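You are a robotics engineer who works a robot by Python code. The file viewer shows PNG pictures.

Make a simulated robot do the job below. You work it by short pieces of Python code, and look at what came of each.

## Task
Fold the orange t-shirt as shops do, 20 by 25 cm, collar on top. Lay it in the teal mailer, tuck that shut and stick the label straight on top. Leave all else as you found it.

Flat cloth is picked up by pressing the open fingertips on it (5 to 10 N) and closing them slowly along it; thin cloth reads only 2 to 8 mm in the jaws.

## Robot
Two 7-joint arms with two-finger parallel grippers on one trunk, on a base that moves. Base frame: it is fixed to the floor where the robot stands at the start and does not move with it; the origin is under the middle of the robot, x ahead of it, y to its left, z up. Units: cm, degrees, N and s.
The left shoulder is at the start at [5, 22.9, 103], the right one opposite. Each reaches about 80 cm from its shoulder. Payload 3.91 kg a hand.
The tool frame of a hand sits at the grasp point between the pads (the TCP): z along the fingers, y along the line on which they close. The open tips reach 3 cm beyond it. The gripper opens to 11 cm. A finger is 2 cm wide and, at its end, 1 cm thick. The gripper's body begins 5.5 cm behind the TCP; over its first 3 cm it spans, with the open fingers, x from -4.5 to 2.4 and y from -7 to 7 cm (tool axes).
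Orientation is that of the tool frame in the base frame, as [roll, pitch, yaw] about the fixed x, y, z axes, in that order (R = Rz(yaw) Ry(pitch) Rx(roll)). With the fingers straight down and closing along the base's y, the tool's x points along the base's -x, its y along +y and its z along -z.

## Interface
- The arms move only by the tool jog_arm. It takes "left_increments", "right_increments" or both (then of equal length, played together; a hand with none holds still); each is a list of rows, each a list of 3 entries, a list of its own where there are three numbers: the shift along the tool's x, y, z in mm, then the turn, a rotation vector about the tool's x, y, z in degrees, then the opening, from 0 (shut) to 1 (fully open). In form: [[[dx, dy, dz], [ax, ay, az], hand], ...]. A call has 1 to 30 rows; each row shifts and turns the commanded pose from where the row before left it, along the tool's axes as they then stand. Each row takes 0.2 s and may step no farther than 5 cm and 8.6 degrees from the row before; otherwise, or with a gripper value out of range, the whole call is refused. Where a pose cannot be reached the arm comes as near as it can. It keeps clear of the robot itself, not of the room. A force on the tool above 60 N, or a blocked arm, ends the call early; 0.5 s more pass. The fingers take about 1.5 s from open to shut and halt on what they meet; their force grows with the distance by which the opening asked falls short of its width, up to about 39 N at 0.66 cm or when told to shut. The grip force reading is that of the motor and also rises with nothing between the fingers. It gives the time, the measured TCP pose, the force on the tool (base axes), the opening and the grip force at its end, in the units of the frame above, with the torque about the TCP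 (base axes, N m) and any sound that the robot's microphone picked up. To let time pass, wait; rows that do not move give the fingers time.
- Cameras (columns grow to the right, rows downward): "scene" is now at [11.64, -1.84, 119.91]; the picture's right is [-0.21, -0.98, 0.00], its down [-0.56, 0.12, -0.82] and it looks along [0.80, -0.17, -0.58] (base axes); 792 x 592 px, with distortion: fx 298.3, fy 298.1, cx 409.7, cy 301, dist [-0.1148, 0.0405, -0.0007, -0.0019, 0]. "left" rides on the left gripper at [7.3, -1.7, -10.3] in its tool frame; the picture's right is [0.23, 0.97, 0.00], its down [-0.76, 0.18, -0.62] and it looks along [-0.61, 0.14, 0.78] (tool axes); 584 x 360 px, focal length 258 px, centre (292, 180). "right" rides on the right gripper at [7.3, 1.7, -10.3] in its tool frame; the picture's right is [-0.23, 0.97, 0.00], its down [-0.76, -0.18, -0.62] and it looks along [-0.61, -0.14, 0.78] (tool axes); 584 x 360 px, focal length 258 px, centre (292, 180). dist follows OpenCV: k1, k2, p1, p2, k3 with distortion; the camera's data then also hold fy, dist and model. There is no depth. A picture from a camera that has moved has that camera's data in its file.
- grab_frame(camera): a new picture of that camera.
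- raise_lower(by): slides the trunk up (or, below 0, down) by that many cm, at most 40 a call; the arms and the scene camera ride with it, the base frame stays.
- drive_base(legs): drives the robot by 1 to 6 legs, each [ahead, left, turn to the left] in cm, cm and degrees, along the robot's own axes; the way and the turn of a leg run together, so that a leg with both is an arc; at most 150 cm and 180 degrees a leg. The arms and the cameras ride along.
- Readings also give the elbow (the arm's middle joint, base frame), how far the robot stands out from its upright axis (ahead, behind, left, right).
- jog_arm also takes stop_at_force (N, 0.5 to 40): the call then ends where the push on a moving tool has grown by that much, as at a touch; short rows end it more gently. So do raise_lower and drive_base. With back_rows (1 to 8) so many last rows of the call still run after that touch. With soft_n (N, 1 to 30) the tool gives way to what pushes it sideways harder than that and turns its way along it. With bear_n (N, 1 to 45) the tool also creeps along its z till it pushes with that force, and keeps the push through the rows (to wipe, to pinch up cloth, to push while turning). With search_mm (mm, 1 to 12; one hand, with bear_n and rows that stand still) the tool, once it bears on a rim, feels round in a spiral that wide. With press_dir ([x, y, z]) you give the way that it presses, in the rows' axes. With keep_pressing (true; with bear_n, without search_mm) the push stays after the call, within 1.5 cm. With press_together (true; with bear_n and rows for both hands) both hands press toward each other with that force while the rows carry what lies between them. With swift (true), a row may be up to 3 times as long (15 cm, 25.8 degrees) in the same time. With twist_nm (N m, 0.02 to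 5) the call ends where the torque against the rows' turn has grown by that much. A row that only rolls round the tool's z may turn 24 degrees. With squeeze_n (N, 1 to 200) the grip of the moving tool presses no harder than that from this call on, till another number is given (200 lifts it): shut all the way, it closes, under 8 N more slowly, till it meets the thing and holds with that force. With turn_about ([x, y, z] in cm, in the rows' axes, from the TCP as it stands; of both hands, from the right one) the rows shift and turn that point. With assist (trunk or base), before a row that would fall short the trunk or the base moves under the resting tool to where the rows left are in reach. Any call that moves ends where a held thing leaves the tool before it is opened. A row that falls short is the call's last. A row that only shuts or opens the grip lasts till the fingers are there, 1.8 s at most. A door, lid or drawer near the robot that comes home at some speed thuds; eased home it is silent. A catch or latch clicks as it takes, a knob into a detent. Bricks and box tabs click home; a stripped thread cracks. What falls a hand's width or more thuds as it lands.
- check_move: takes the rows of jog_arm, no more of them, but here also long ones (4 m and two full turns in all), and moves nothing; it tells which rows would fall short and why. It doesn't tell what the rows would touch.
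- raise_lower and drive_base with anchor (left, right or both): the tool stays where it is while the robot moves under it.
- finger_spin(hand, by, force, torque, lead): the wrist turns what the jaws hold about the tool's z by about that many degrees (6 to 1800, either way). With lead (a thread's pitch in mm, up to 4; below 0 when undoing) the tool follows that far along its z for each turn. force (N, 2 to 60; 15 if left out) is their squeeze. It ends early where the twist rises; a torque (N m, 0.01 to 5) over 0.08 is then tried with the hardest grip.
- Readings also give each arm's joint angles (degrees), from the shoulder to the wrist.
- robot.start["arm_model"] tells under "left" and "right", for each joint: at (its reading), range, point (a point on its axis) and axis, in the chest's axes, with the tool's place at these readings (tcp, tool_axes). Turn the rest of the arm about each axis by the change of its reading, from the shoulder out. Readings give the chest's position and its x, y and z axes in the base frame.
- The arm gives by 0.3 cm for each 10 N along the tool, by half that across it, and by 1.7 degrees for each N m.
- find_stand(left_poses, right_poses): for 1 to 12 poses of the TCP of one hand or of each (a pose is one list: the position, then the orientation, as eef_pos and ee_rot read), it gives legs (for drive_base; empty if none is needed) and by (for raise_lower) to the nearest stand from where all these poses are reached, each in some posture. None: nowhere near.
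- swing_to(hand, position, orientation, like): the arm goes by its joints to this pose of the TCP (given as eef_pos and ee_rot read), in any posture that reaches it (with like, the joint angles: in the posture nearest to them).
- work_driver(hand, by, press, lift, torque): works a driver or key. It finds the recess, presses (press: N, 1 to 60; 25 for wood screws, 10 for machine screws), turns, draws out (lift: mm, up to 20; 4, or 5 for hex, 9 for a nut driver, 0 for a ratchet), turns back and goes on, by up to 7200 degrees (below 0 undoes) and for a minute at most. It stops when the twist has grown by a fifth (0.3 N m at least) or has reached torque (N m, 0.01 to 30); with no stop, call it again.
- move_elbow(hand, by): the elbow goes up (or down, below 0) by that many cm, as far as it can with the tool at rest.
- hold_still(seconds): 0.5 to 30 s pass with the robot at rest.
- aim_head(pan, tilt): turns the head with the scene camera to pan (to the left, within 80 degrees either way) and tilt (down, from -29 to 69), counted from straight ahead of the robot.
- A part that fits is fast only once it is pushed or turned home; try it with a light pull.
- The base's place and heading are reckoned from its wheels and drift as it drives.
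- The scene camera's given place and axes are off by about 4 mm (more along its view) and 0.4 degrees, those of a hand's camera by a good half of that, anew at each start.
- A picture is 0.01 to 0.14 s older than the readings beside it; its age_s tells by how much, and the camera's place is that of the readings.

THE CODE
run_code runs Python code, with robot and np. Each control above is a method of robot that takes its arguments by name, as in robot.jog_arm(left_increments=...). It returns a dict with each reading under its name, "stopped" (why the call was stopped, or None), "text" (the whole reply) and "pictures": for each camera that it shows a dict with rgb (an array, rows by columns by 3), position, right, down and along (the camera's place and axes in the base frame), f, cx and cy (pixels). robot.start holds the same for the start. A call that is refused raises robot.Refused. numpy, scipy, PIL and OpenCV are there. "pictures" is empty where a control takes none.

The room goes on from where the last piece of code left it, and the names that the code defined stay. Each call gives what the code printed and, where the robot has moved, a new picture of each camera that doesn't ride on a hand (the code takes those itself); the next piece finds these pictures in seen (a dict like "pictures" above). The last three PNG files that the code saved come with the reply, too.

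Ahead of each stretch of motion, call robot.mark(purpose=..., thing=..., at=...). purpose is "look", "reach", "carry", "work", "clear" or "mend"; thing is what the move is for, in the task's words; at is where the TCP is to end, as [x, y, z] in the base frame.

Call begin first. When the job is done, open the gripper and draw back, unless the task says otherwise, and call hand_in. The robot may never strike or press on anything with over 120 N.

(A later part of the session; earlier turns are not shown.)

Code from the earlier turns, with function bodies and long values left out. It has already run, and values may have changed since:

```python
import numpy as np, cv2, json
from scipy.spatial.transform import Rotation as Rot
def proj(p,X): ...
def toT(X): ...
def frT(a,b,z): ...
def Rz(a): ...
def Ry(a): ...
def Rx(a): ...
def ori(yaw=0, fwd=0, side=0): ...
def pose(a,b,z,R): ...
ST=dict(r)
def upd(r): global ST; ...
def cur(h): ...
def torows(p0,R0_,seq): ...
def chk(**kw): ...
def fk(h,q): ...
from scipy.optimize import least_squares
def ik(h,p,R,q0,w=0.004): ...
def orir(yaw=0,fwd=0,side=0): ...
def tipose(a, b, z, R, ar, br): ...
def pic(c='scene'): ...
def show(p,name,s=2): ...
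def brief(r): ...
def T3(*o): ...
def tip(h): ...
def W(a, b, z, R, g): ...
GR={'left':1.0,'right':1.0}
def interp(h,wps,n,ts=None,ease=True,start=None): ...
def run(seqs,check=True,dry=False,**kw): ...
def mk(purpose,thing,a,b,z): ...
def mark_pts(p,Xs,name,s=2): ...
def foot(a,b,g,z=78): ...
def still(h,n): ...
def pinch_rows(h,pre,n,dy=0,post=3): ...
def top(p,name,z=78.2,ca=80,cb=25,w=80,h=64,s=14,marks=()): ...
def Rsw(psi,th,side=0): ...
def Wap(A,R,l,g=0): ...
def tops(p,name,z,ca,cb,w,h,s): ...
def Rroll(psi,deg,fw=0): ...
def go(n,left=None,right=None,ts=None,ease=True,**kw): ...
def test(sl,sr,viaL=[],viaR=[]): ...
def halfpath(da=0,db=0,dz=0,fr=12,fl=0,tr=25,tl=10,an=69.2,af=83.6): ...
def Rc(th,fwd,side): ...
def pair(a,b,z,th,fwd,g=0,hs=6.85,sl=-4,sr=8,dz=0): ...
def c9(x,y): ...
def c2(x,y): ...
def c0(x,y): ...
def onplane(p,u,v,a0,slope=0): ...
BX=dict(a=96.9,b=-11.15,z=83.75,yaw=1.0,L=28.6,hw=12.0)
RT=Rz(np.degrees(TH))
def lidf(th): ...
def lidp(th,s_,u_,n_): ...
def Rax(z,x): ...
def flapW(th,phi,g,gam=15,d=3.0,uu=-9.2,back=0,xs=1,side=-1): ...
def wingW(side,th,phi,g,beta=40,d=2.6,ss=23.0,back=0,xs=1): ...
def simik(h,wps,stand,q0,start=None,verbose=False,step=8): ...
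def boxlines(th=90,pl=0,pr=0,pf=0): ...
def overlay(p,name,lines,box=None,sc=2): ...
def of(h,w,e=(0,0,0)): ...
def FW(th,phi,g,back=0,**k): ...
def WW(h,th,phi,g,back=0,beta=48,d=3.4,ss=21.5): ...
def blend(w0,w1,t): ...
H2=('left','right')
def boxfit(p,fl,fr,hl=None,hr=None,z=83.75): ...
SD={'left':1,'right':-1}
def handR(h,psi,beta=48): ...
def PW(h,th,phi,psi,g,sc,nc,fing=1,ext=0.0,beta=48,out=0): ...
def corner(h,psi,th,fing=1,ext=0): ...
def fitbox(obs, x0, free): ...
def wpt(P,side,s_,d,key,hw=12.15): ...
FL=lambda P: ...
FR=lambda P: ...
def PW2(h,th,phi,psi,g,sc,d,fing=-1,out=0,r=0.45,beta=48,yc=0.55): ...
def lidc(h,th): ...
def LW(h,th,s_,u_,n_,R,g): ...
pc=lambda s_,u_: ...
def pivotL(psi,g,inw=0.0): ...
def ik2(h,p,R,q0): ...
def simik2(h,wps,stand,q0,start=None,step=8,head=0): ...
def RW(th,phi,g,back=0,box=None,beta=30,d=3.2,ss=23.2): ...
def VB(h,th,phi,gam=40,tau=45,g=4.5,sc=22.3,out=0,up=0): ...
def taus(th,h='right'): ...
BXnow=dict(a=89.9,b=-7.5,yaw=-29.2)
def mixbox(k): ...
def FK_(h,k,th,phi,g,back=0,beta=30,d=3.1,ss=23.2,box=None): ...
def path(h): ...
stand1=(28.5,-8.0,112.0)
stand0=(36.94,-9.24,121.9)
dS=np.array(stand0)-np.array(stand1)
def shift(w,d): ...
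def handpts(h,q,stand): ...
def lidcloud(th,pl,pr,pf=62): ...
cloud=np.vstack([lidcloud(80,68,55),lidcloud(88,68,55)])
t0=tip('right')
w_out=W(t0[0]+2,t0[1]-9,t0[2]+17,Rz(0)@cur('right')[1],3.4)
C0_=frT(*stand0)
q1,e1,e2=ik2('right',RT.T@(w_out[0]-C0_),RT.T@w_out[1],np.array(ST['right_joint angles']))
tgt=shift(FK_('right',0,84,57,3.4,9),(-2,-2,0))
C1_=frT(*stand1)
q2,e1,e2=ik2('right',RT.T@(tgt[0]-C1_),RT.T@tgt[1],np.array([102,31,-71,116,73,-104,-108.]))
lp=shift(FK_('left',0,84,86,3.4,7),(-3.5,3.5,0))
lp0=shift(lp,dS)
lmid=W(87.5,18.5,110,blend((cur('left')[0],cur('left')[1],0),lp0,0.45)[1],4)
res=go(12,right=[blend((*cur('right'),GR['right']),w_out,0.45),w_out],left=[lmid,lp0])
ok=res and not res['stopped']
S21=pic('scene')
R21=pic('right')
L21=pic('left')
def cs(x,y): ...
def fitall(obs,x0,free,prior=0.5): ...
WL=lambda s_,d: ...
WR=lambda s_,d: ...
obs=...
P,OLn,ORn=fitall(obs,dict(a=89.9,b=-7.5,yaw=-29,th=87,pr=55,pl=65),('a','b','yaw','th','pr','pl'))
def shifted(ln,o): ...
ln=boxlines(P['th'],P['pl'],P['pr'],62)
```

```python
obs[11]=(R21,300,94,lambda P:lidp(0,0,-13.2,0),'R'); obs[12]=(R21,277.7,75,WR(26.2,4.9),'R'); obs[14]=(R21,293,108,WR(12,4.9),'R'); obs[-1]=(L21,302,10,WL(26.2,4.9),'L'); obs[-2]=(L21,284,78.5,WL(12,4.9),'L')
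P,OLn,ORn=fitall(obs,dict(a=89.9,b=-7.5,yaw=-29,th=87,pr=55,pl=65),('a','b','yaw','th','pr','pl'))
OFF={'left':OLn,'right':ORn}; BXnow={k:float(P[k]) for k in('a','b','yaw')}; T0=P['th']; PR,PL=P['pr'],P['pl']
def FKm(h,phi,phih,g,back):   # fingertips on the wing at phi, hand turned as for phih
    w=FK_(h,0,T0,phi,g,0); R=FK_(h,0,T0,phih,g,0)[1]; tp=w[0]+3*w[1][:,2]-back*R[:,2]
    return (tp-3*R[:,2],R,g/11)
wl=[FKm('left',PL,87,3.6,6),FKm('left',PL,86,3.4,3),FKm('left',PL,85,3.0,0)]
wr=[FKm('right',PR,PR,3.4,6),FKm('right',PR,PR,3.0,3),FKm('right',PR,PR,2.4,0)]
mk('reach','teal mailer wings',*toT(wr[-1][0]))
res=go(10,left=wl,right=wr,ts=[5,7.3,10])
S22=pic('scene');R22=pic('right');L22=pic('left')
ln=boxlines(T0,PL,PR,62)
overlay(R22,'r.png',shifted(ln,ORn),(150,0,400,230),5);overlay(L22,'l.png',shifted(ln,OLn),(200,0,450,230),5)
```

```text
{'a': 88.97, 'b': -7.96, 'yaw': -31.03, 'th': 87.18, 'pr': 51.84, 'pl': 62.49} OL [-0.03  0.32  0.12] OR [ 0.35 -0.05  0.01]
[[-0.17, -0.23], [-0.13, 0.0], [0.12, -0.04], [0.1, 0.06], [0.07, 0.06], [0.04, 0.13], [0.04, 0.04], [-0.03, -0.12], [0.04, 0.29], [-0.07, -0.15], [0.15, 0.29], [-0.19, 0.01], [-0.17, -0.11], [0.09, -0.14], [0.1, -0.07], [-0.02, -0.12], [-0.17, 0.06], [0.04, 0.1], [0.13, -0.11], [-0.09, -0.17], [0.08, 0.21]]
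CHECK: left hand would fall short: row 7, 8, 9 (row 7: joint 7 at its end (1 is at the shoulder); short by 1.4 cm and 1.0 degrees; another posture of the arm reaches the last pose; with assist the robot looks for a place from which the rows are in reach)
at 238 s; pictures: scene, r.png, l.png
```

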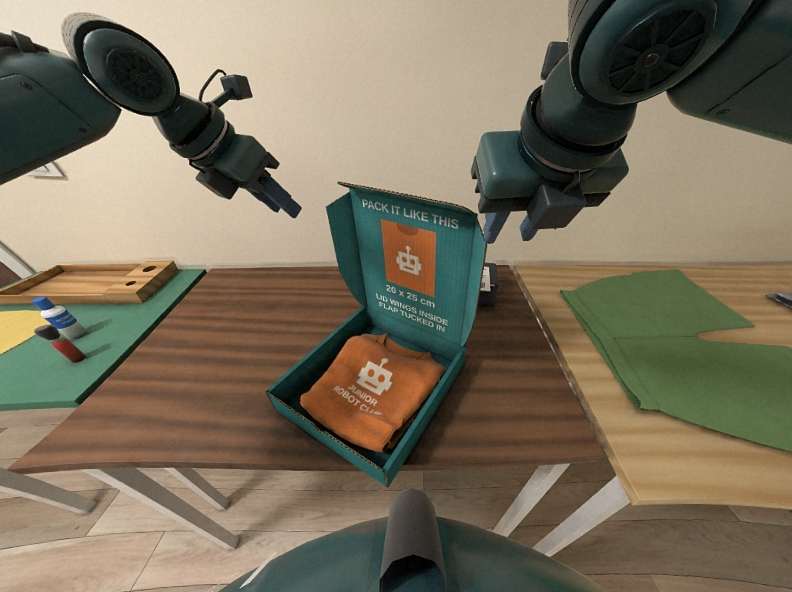

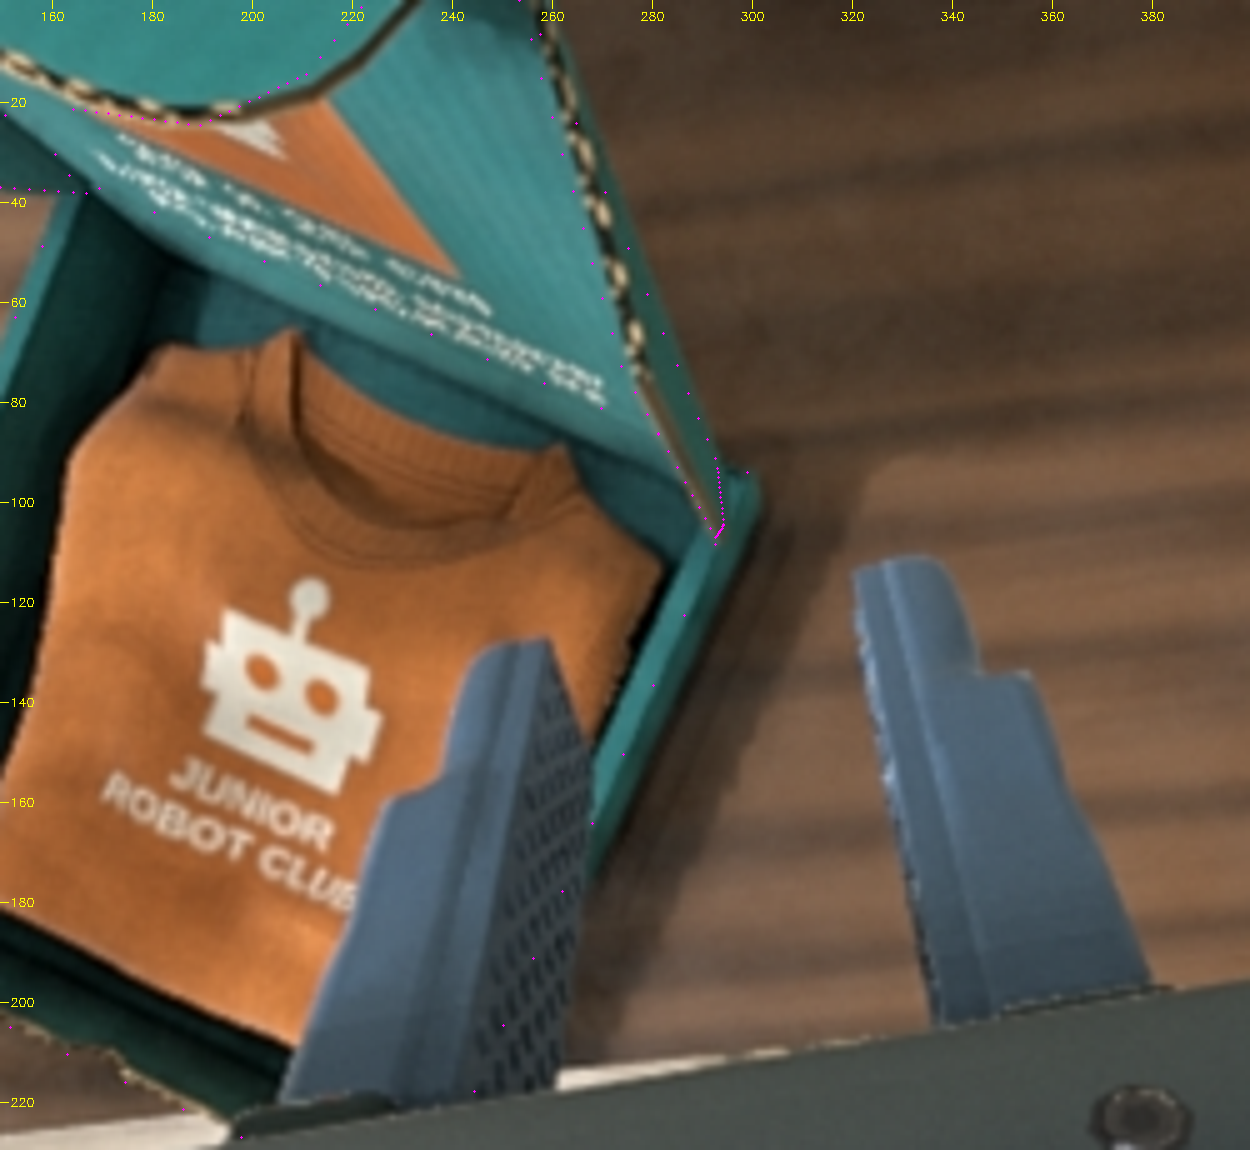

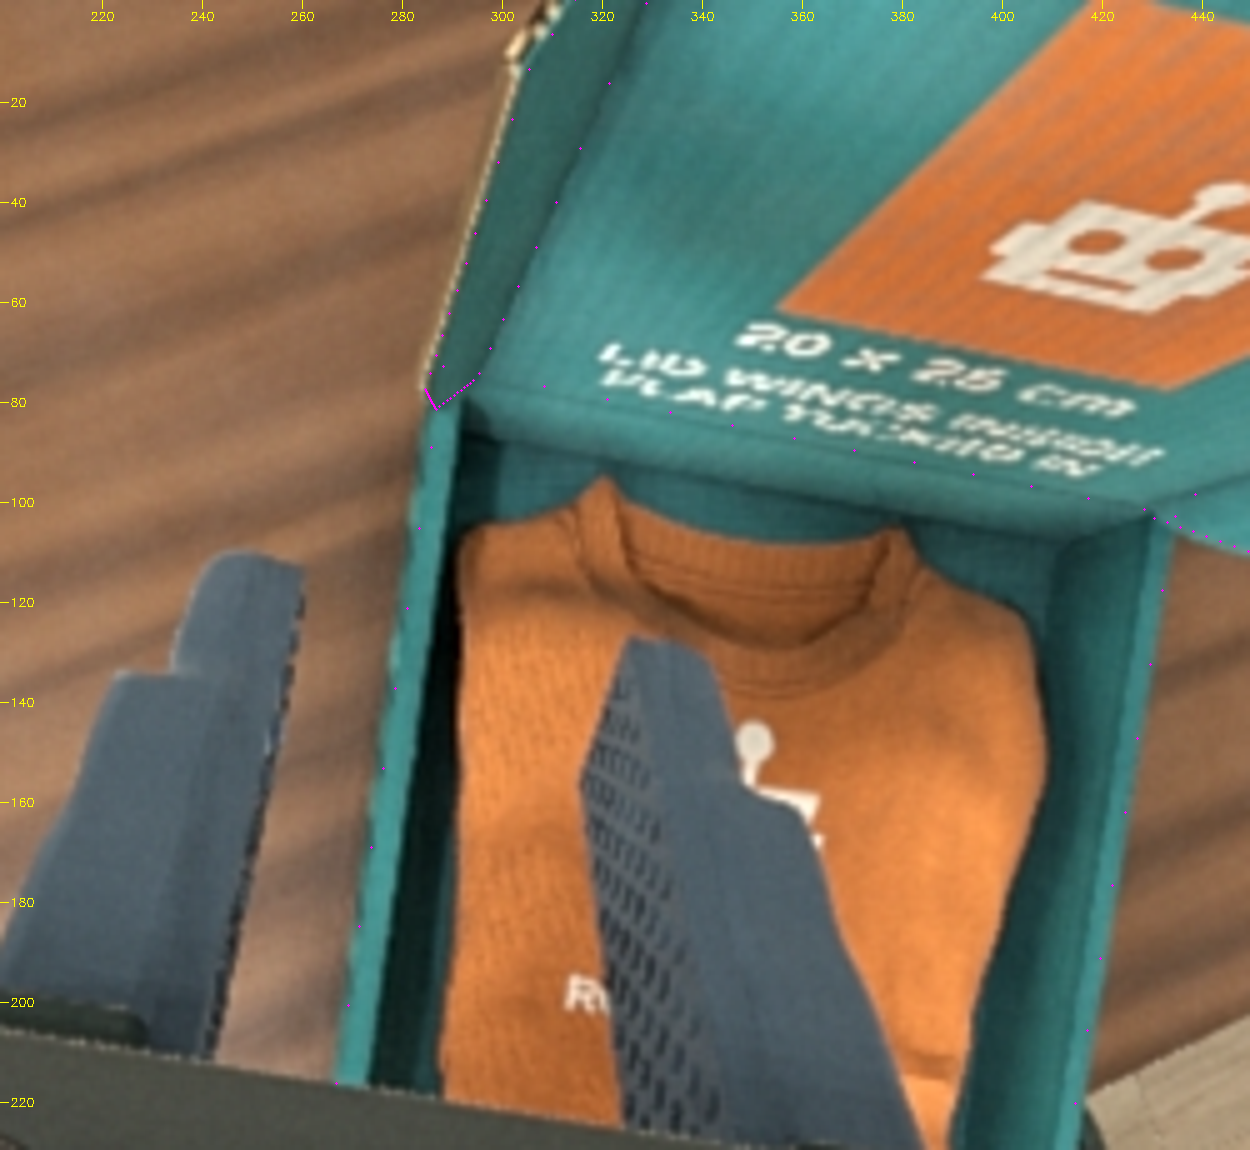

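```python
def FK_(h,k,th,phi,g,back=0,beta=30,d=3.3,ss=23.8,box=None):
    BX.update(box or mixbox(k)); BX['hw']=12.15
    w=of(h,wingW(SD[h],th,phi,g,beta=beta,d=d,ss=ss,back=back,xs=1)); BX['hw']=12.0; return w
PH=95
def FKl(g,back):
    w=FK_('left',0,T0,PL+6,g,0); R=FK_('left',0,T0,PH,g,0)[1]; tp=w[0]+3*w[1][:,2]-back*R[:,2]
    return (tp-3*R[:,2],R,g/11)
wl=[FKl(4.2,6),FKl(4.2,3),FKl(4.0,0)]
wr=[FKm('right',PR,PR,3.4,6),FKm('right',PR,PR,3.0,3),FKm('right',PR,PR,2.4,0)]
# wing edge seen from the left jaws
w=wl[-1]; 
for d_ in (2.3,4.9):
    X=frT(*(wpt(P,1,25,d_,'pl')+OFF['left'])); print(np.round(w[1].T@(X-w[0]),2))
mk('reach','teal mailer wings',*toT(wr[-1][0]))
res=go(10,left=wl,right=wr,ts=[5,7.3,10])
S22=pic('scene');R22=pic('right');L22=pic('left')
ln=boxlines(T0,PL,PR,62)
overlay(R22,'r.png',shifted(ln,ORn),(150,0,400,230),5);overlay(L22,'l.png',shifted(ln,OLn),(200,0,450,230),5)
```

```text
[1.48 0.24 2.47]
[-0.42 -1.16  1.37]
t 240.2 stopped: None
l T [ 90.72   6.73 110.  ] rot [179.4, -32.9, -36.5] F [-0.3, -0.2, 0.3] w 4.06 gf 0.1 q [100.2, 33.0, -80.3, 76.8, 85.0, -75.4, -161.0]
r T [ 77.18 -18.47 109.95] rot [177.6, -31.8, -2.6] F [-0.1, 0.4, 0.2] w 2.44 gf 0.1 q [104.4, 35.6, -80.2, 109.9, 77.1, -92.5, -114.1]
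["left joints allow a turn about the tool's z of: [10.0, -330.0]", "right joints allow a turn about the tool's z of: [290.0, -60.0]"]
 tip left [ 92.17   5.99 107.48]
 tip right [ 78.76 -18.36 107.4 ]
at 240 s; pictures: scene, r.png, l.png
```

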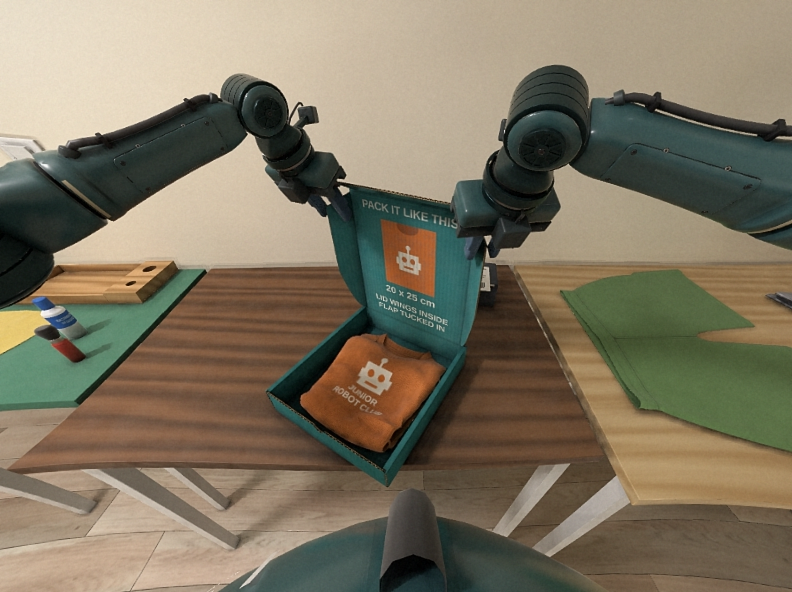

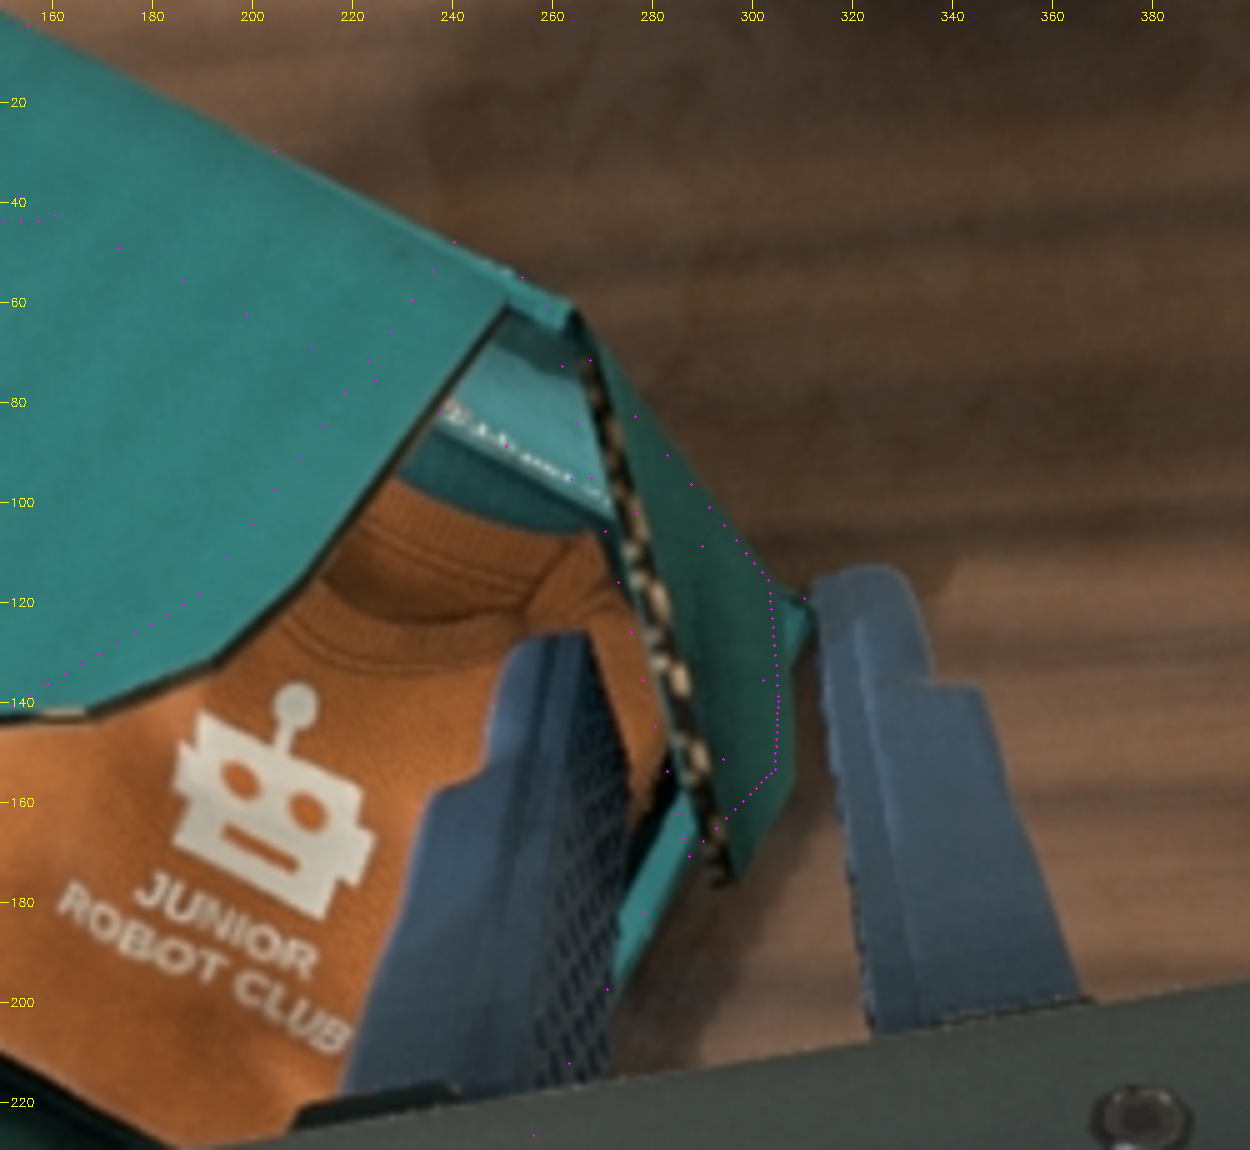

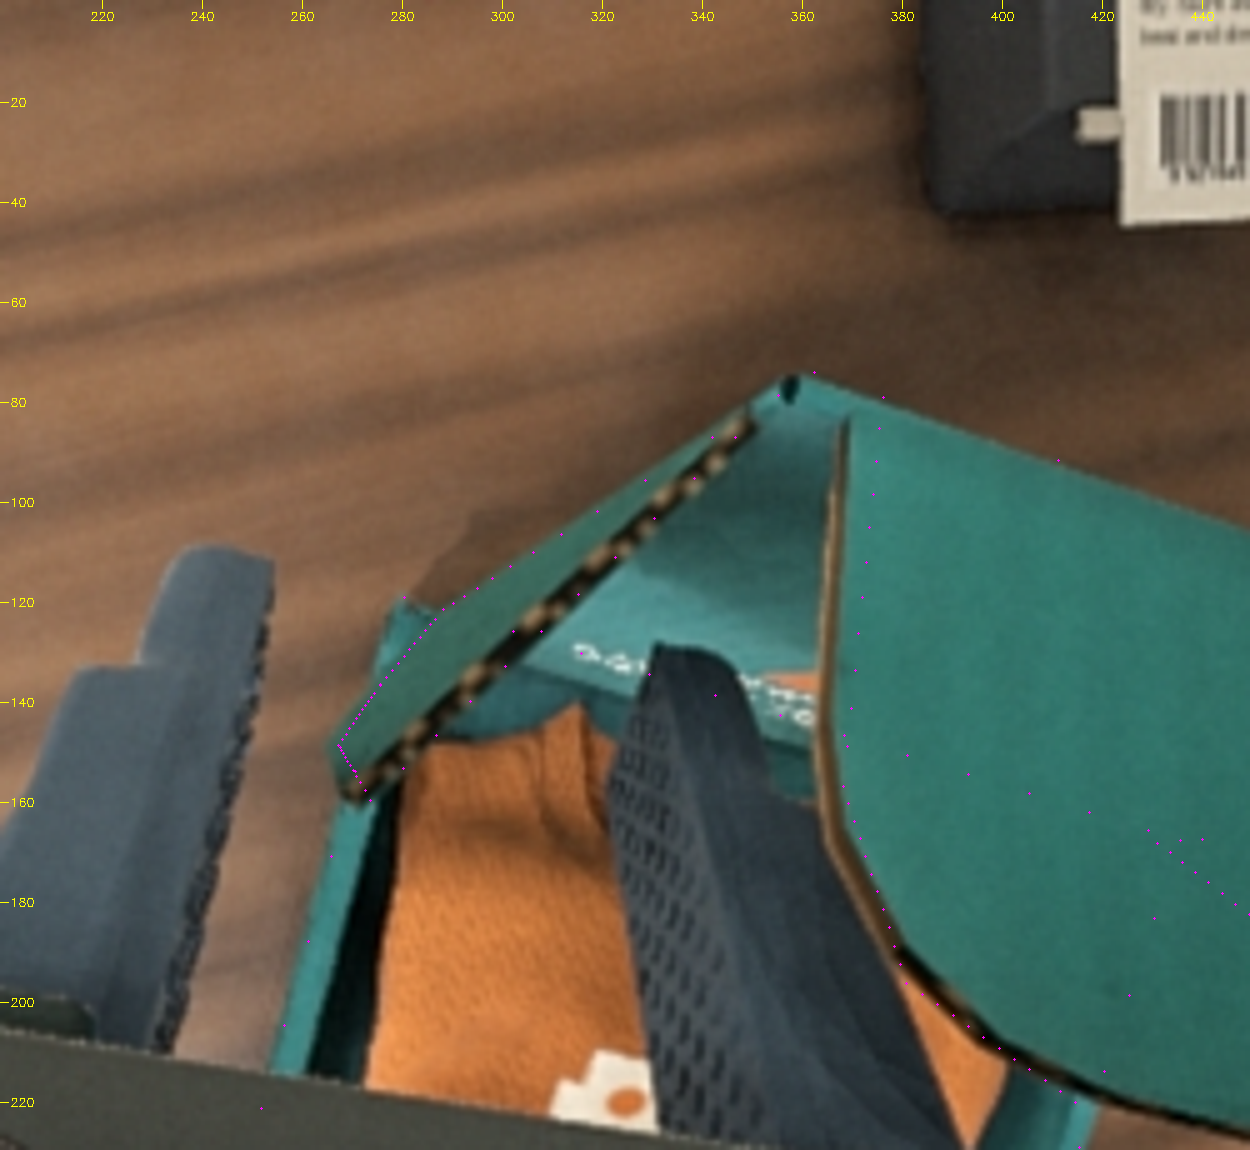

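```python
def fitloc(p,pts,key,o0):
    BX.update(BXnow)
    def f(x):
        Q=dict(P);Q[key]=x[3]; e=[]
        for u,v,fn in pts:
            X=frT(*(fn(Q)+x[:3])); e+=list((proj(p,X)[0]-[u,v])*np.linalg.norm(X-np.array(p['position']))/p['f'])
        return np.array(e+list(0.25*(x[:3]-o0)))
    s=least_squares(f,list(o0)+[P[key]]); print(np.round(s.x,2),np.round(f(s.x),2)); return s.x
xr=fitloc(R22,[(294.5,175,WR(26.2,4.9)),(266.5,71,WR(27.8,0)),(307.5,155,WR(12,4.9)),(264,62,pc(28.6,-12.2))],'pr',ORn)
xl=fitloc(L22,[(270.5,159,WL(26.2,4.9)),(349,84,WL(27.8,0)),(266,149,WL(12,4.9)),(358,77,pc(28.6,12.2))],'pl',OLn)
OFF={'left':xl[:3],'right':xr[:3]}; PR,PL=xr[3],xl[3]
def carry(h,n):
    out=[]
    for t in np.arange(1,n+1)/n:
        e=0.5*t+0.5*(0.5-0.5*np.cos(np.pi*t))
        p0=PR if h=='right' else PH
        out.append(FK_(h,e,T0+(52-T0)*e**1.3,p0+(97-p0)*min(1,e*1.25),0))
    return out
cl={'right':[FK_('right',0,T0,PR,g) for g in (1.7,1.0,0.3,0,0,0,0)],
    'left':[blend(FKl(4.0,0),FK_('left',0,T0,PH,0),t) for t in (0.05,0.15,0.35,0.55,0.75,0.95,1.0)]}
cr={h:carry(h,22) for h in H2}
print(chk(**{h:cl[h]+cr[h] for h in H2}))
low={h:[FK_(h,1,t,96,0) for t in (45,38,31,25,19)] for h in H2}
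print(chk(**{h:cl[h][-1:]+cr[h]+low[h]+[FK_(h,1,19,95,2,4),FK_(h,1,19,95,2,8)] for h in H2}))
BX.update(BXnow)
```

```text
[ 0.18 -0.18 -0.23 51.19] [-0.02 -0.01  0.   -0.12  0.02  0.05 -0.02  0.08 -0.04 -0.03 -0.06]
[-0.18  0.29 -0.15 61.44] [-0.    0.05  0.09 -0.07 -0.03 -0.01 -0.06  0.04 -0.04 -0.01 -0.07]
every row is in reach
every row is in reach
at 240 s; pictures: scene
```

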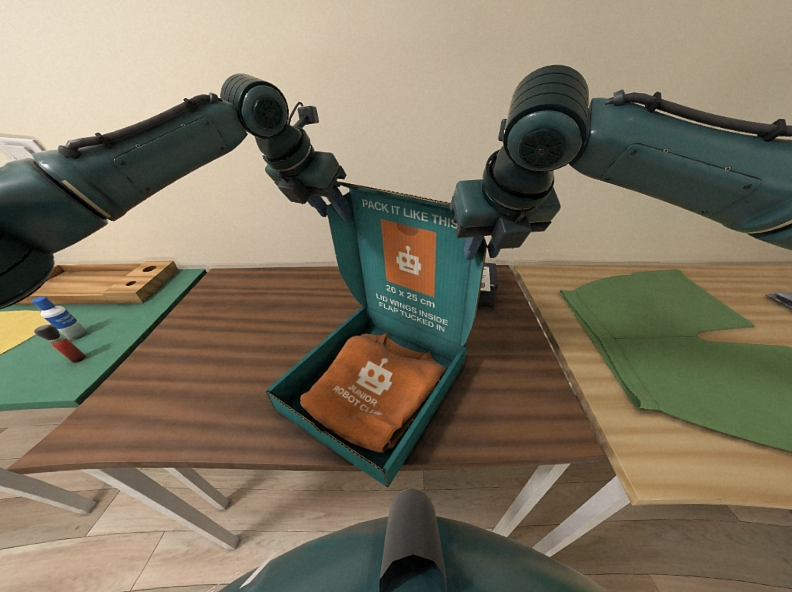

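```python
mk('reach','teal mailer wings',*toT(cl['right'][-1][0]))
for h in H2: cl[h]=cl[h]+[cl[h][-1]]*2
res=run(cl,squeeze_n=25)
S23=pic('scene');R23=pic('right');L23=pic('left')
BX.update(BXnow); BX['hw']=12.15
ln=boxlines(T0,PH,PR,62); BX['hw']=12.0
overlay(R23,'r.png',shifted(ln,OFF['right']),(150,0,400,230),4);overlay(L23,'l.png',shifted(ln,OFF['left']),(200,0,450,230),4);overlay(S23,'s.png',ln,(240,170,560,500),3)
```

```text
t 242.4 stopped: None
l T [ 89.59   5.32 109.83] rot [179.5, -32.7, -37.3] F [-2.1, -1.6, 0.2] w 0.23 gf 25.5 q [101.4, 32.9, -82.1, 79.8, 85.6, -74.8, -158.4]
r T [ 77.08 -18.38 109.72] rot [178.1, -32.0, -1.7] F [2.0, 1.8, 0.2] w 0.23 gf 24.2 q [104.0, 36.2, -80.0, 110.6, 77.0, -91.6, -114.8]
["left joints allow a turn about the tool's z of: [10.0, -330.0]", "right joints allow a turn about the tool's z of: [290.0, -60.0]"]
 tip right [ 78.66 -18.23 107.18]
 tip left [ 91.03   4.58 107.31]
at 242 s; pictures: scene, r.png, l.png, s.png
```

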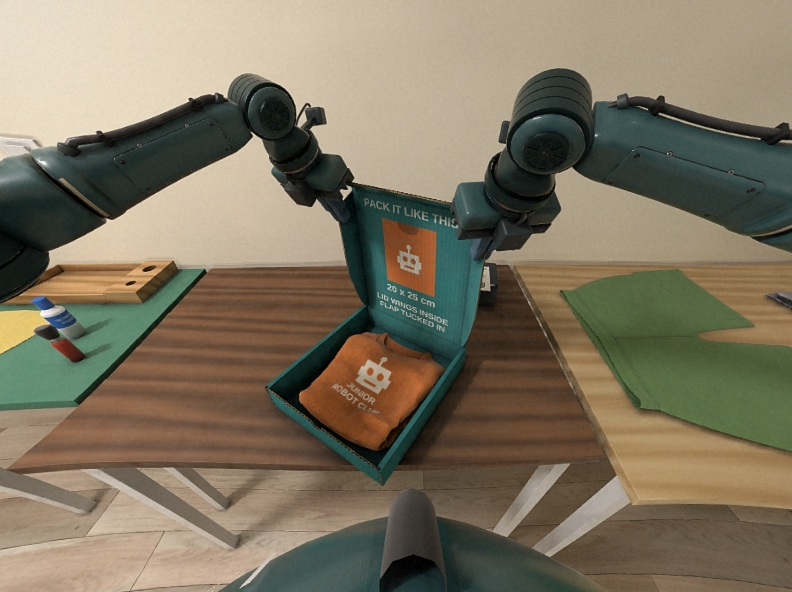

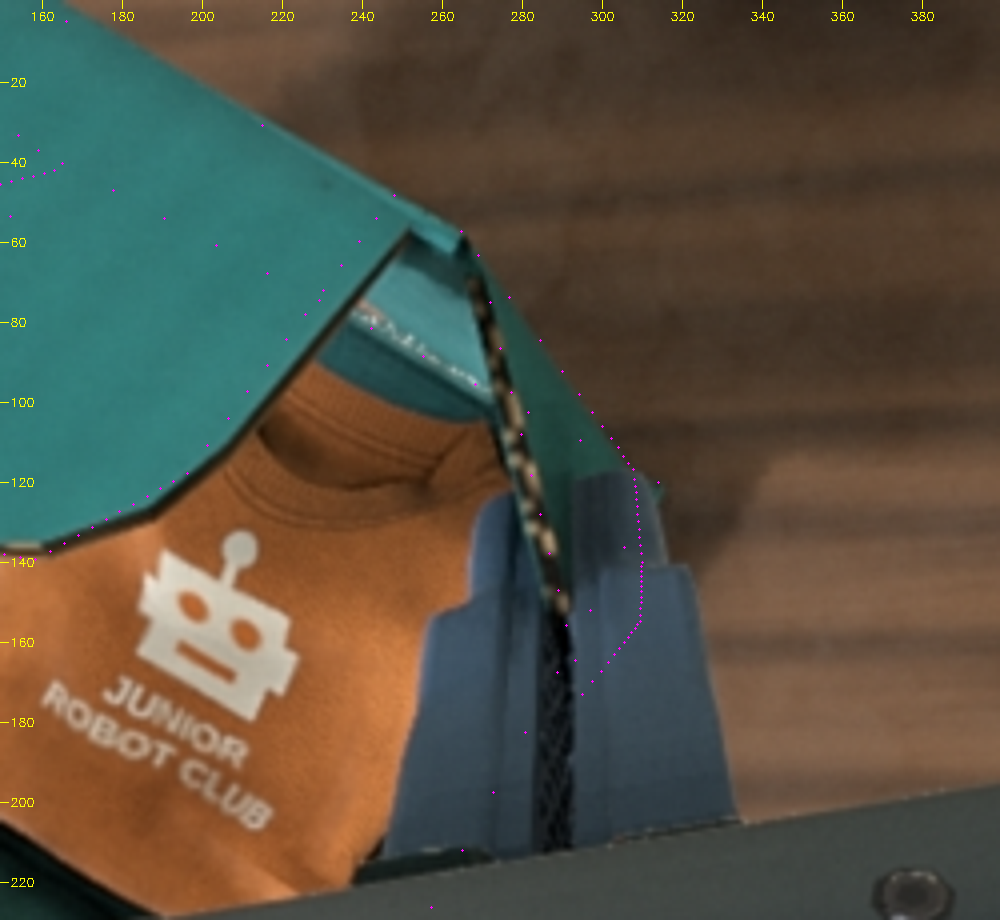

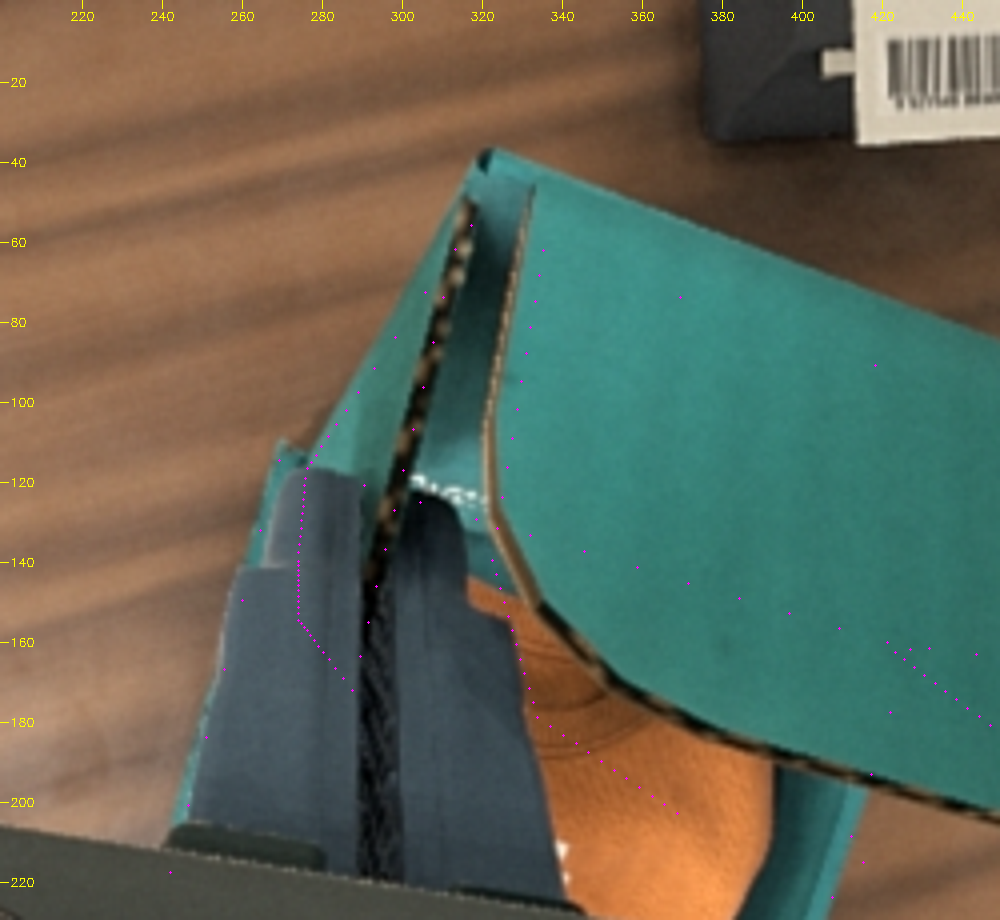

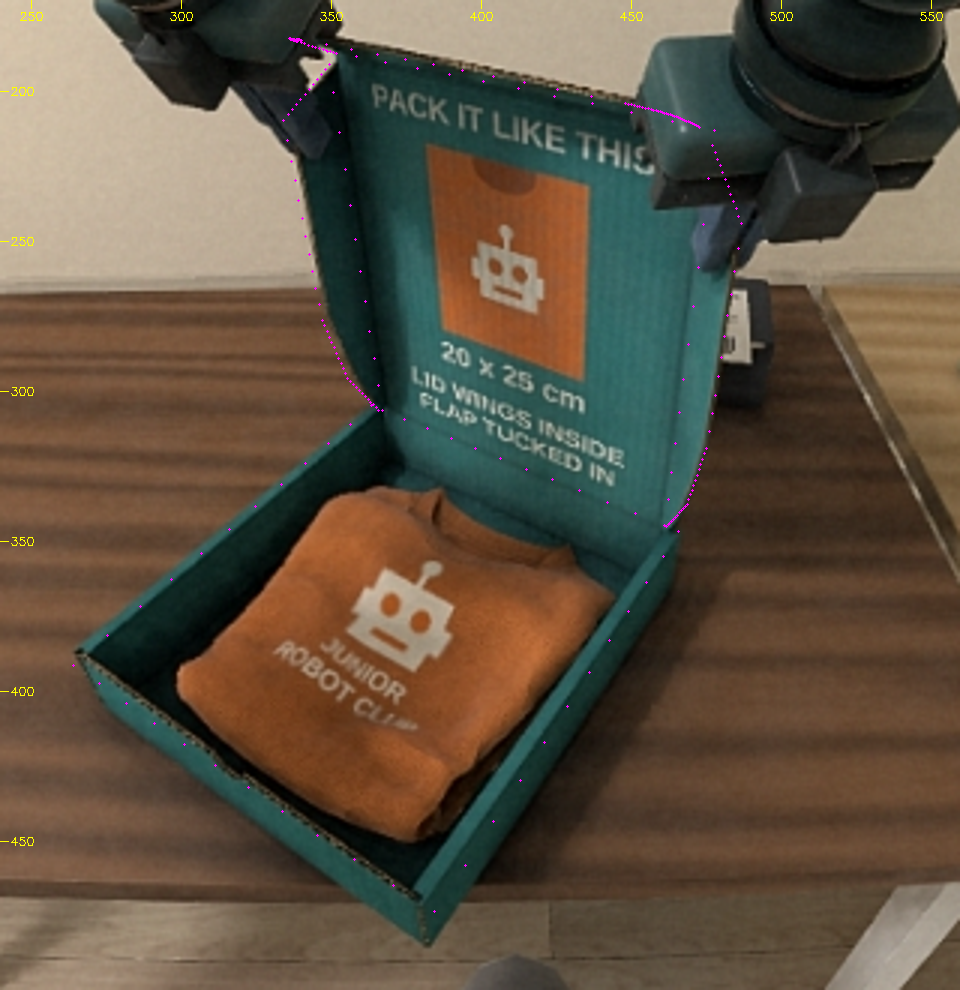

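```python
def cs(x,y): return (S23,240+x/3-0.5,170+y/3-0.5)
def cL(x,y): return (L23,200+x/4-0.5,y/4-0.5)
def cR_(x,y): return (R23,150+x/4-0.5,y/4-0.5)
HL=lambda P:lidp(0,0,13.2,0); HR=lambda P:lidp(0,0,-13.2,0)
obs=[(*cs(75,654),FL,'S'),(*cs(423,903),FR,'S'),(*cs(426,143),pc(23.85,5.58),'S'),(*cs(589,185),pc(23.85,-5.58),'S'),(*cs(442,329),pc(10.1,5.58),'S'),(*cs(584,381),pc(10.1,-5.58),'S'),(*cs(506,231),pc(19.4,0),'S'),(*cs(679,531),HR,'S'),
 (*cL(486,160),pc(28.6,12.2),'L'),(*cL(469,203),WL(27.8,0),'L'),(*cL(280,438),HL,'L'),
 (*cR_(463,240),pc(28.6,-12.2),'R'),(*cR_(471,277),WR(27.8,0),'R'),(*cR_(661,484),HR,'R')]
P2,oL,oR=fitall(obs,dict(a=89,b=-8,yaw=-32,th=87,pr=52,pl=93),('a','b','yaw','th'),prior=0.7)
def grip_in_wing(h,th,off):
    o,s,u,n=lidf(th); side=SD[h]; R=RT.T@cur(h)[1]; y=R[:,1]; y=y-s*(y@s); y/=np.linalg.norm(y)
    w=np.cross(s,y); w*=np.sign(w@n); phi=np.degrees(np.arctan2(w@n,side*(w@u)))
    C=tip(h)-off-(o+12.15*side*u); N=np.sin(np.radians(phi))*side*u-np.cos(np.radians(phi))*n
    print(h,'phi',round(phi,1),'s',round(C@s,2),'d',round(C@w,2),'N',round(C@N,2),'beta',round(np.degrees(np.arctan2(-R[:,2]@w,-R[:,2]@s)),1),'tilt',round(np.degrees(np.arcsin(R[:,1]@s)),1))
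    return phi,C@s,C@w,C@N
gl=grip_in_wing('left',P2['th'],oL); gr=grip_in_wing('right',P2['th'],oR)
```

```text
{'a': 89.21, 'b': -8.04, 'yaw': -32.22, 'th': 86.94, 'pr': 52.0, 'pl': 93.0} OL [-0.04  0.18 -0.07] OR [ 0.06 -0.29 -0.02]
[[0.02, -0.1], [0.1, -0.04], [-0.07, 0.09], [0.03, 0.12], [0.03, 0.02], [-0.01, 0.02], [-0.01, 0.09], [-0.09, 0.01], [-0.08, 0.01], [-0.03, -0.13], [0.14, 0.12], [-0.02, 0.08], [0.04, -0.11], [-0.04, 0.04]]
left phi 95.5 s 23.86 d 3.83 N -0.27 beta 29.7 tilt 0.1
right phi 49.7 s 23.61 d 3.07 N -0.15 beta 29.7 tilt -0.4
at 242 s; pictures: none, as the robot has not moved
```

```python
BXnow={k:float(P2[k]) for k in('a','b','yaw')}; T0=P2['th']; BXend=dict(a=98.0,b=-7.8,yaw=0.0)
GP={'left':dict(phi=gl[0],ss=gl[1],d=gl[2],beta=29.7),'right':dict(phi=gr[0],ss=gr[1],d=gr[2]+0.09,beta=29.7)}
def HK(h,k,th,phi,g=0,back=0,dz=0,box=None):
    BX.update(box or mixbox(k)); BX['hw']=12.0; G=GP[h]
    return of(h,wingW(SD[h],th,phi,g,beta=G['beta'],d=G['d'],ss=G['ss'],back=back,xs=1),(0,0,dz))
for h in H2:
    OFF[h]=np.zeros(3); w=HK(h,0,T0,GP[h]['phi']); OFF[h]=tip(h)-toT(w[0]+3*w[1][:,2])
    print(h,np.round(OFF[h],2),np.degrees(Rot.from_matrix(w[1].T@cur(h)[1]).magnitude()))
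def carry(h,n):
    out=[]
    for t in np.arange(1,n+1)/n:
        e=0.5*t+0.5*(0.5-0.5*np.cos(np.pi*t)); p0=GP[h]['phi']
        out.append(HK(h,e,T0+(50-T0)*e**1.25,p0+(97-p0)*min(1,e*1.2),dz=0.1*min(1,3*t)))
    return out
cr={h:carry(h,22) for h in H2}
mk('work','teal mailer lid',*toT(cr['right'][-1][0]))
res=run(cr,stop_at_force=20)
S24=pic('scene');R24=pic('right');L24=pic('left')
BX.update(BXend); ln=boxlines(50,97,97,62)
overlay(R24,'r.png',shifted(ln,OFF['right']));overlay(L24,'l.png',shifted(ln,OFF['left']));overlay(S24,'s.png',ln,(260,200,580,480),4)
```

```text
left [-0.09  0.06 -0.06] 0.1385528874429711
right [ 0.05 -0.26 -0.02] 0.37244533741491687
t 250.0 stopped: None
l T [ 76.85   3.69 100.71] rot [167.4, -69.7, 6.6] F [-1.4, 1.1, 2.8] w 0.23 gf 24.7 q [86.0, 37.5, -97.3, 130.7, 11.8, -95.3, -77.8]
r T [ 77.6  -19.59 101.05] rot [-167.7, -69.8, -28.4] F [0.7, -1.6, 3.0] w 0.23 gf 24.1 q [94.4, 36.4, -104.9, 129.7, 15.9, -93.5, -71.8]
["left joints allow a turn about the tool's z of: [140.0, -270.0]", "right joints allow a turn about the tool's z of: [300.0, -140.0]"]
 tip left [79.67  3.88 99.69]
 tip right [ 80.42 -19.81 100.04]
at 250 s; pictures: scene, r.png, l.png, s.png
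```

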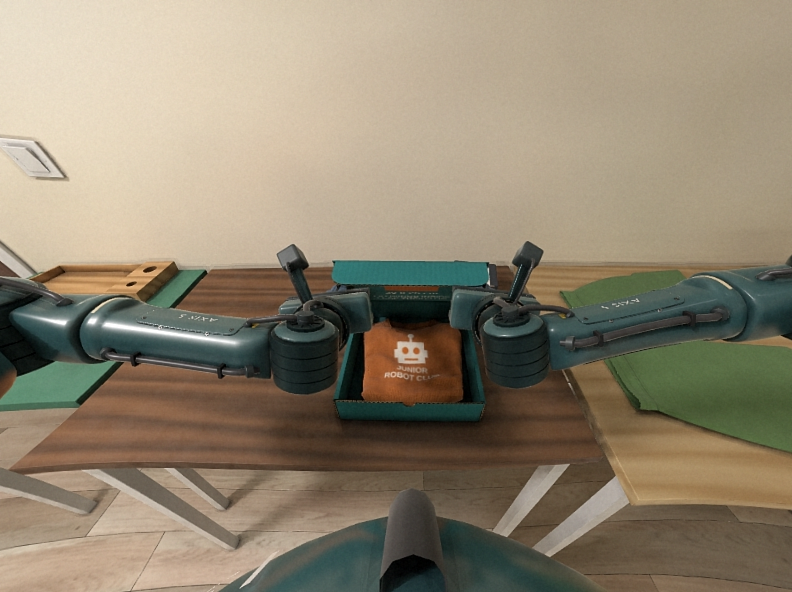

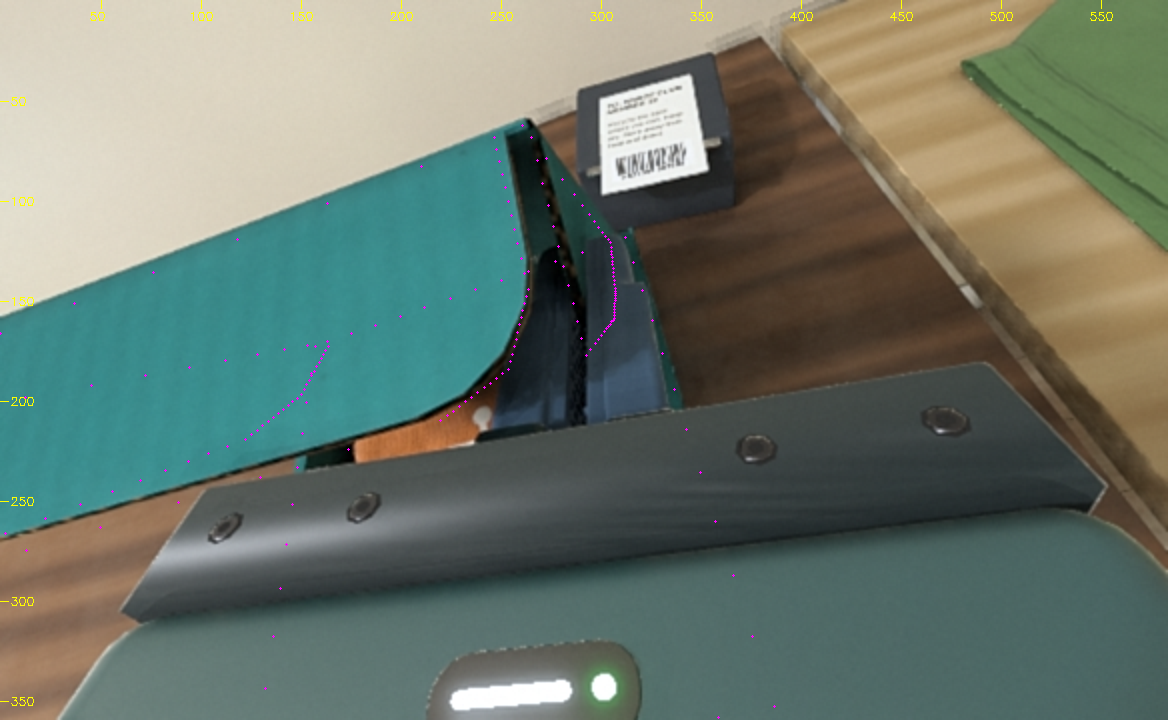

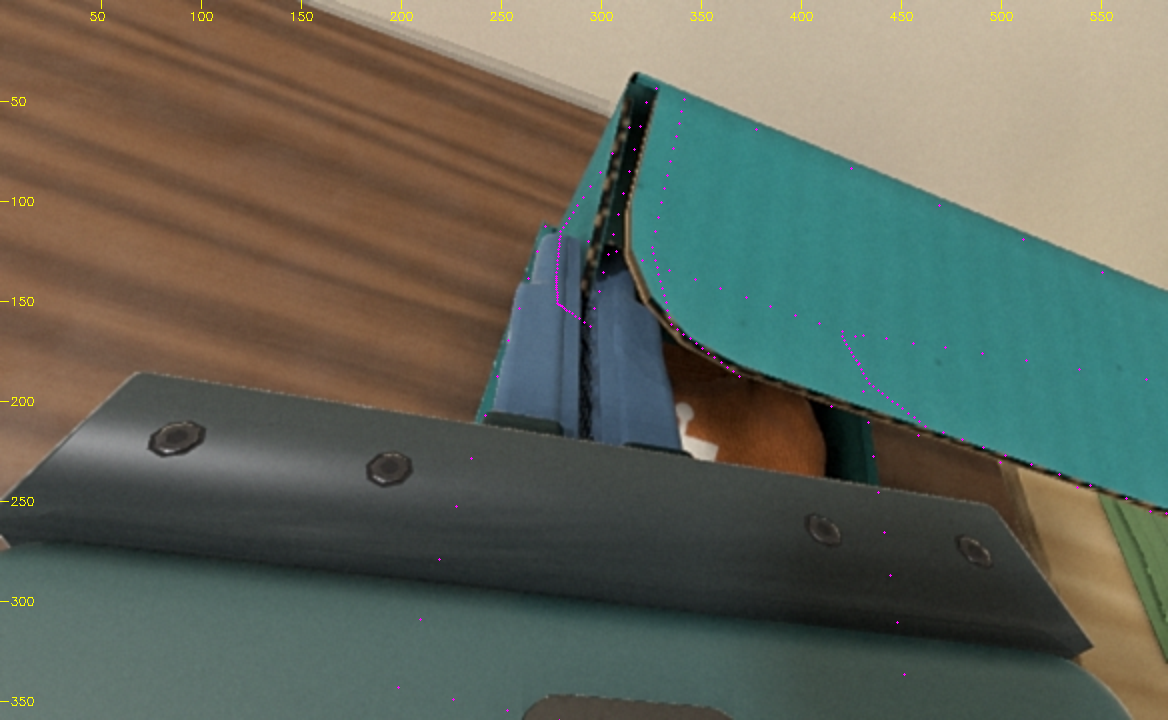

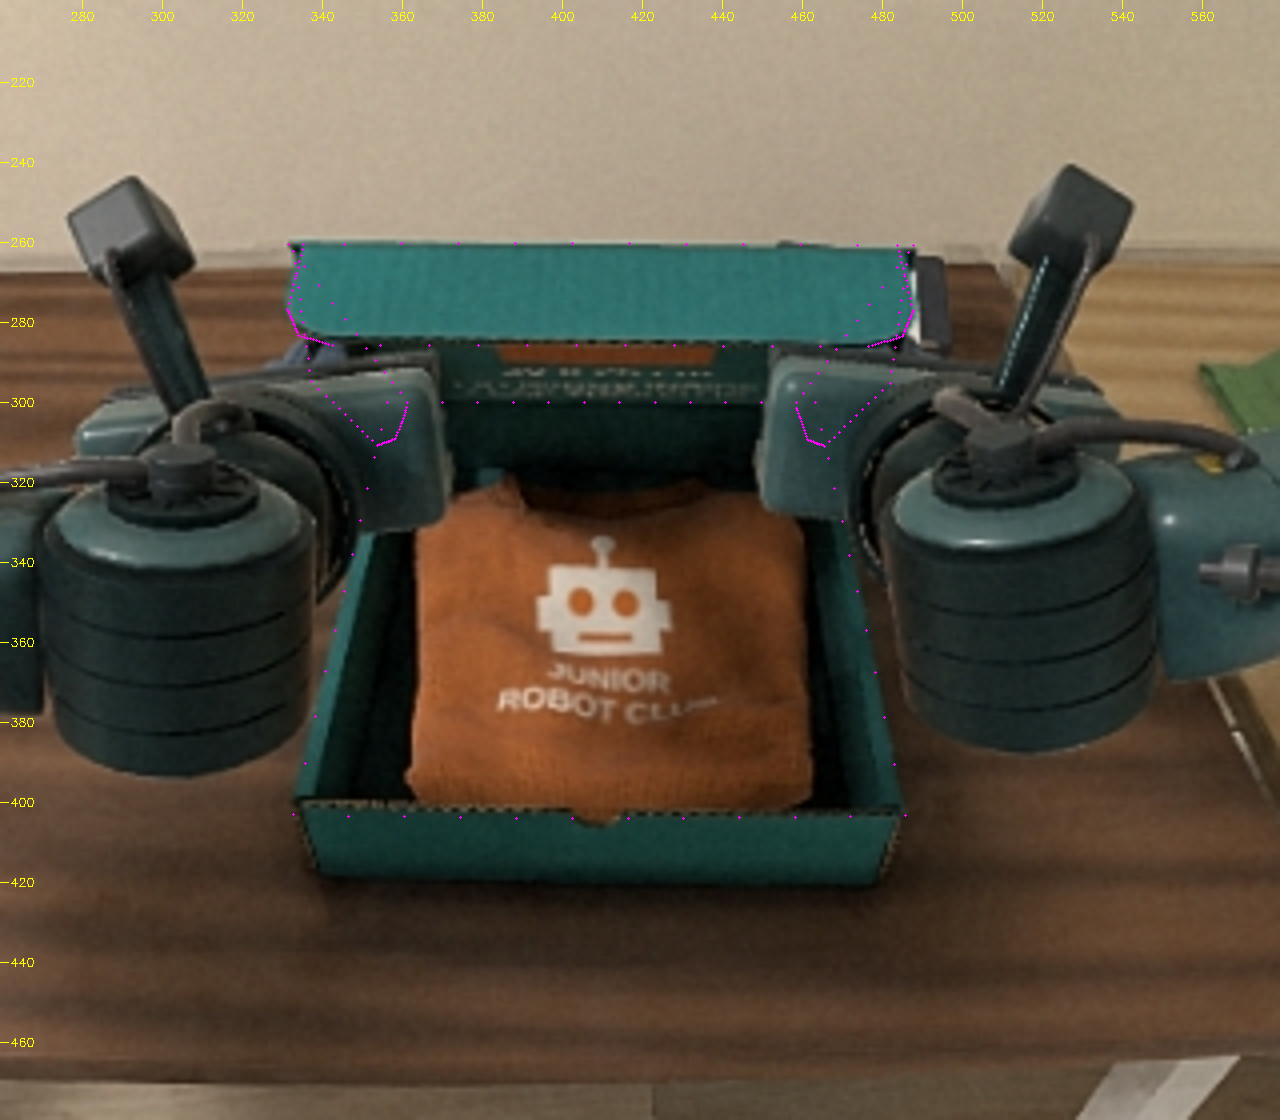

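```python
TH1=18.5
def lower(h,n):
    out=[]
    for t in np.arange(1,n+1)/n:
        e=0.5*t+0.5*(0.5-0.5*np.cos(np.pi*t)); th=50+(TH1-50)*e
        out.append(HK(h,1,th,float(np.interp(th,[TH1,27,50],[94.5,97,97])),dz=0.15))
    return out
lo={h:lower(h,14) for h in H2}
mk('work','teal mailer lid',*toT(lo['right'][-1][0]))
res=run(lo,stop_at_force=15)
S25=pic('scene');R25=pic('right');L25=pic('left')
BX.update(BXend); ln=boxlines(TH1,94.5,94.5,62)
overlay(R25,'r.png',shifted(ln,OFF['right']),(200,40,420,240),5);overlay(L25,'l.png',shifted(ln,OFF['left']),(180,20,400,230),5);overlay(S25,'s.png',ln,(260,240,580,520),4)
```

```text
t 256.6 stopped: None
l T [71.02  3.9  87.13] rot [21.0, -78.1, 150.1] F [-1.4, 2.0, -0.1] w 0.23 gf 25.1 q [55.3, 33.0, -114.7, 114.7, -55.1, -103.7, -65.9]
r T [ 71.79 -19.73  87.79] rot [-21.0, -77.7, -172.0] F [1.7, -3.7, 3.9] w 0.26 gf 23.8 q [60.7, 31.3, -119.4, 114.9, -50.7, -107.3, -63.3]
["left joints allow a turn about the tool's z of: [110.0, -250.0]", "right joints allow a turn about the tool's z of: [250.0, -110.0]"]
 tip left [73.96  4.02 87.71]
 tip right [ 74.73 -19.86  88.39]
at 257 s; pictures: scene, r.png, l.png, s.png
```

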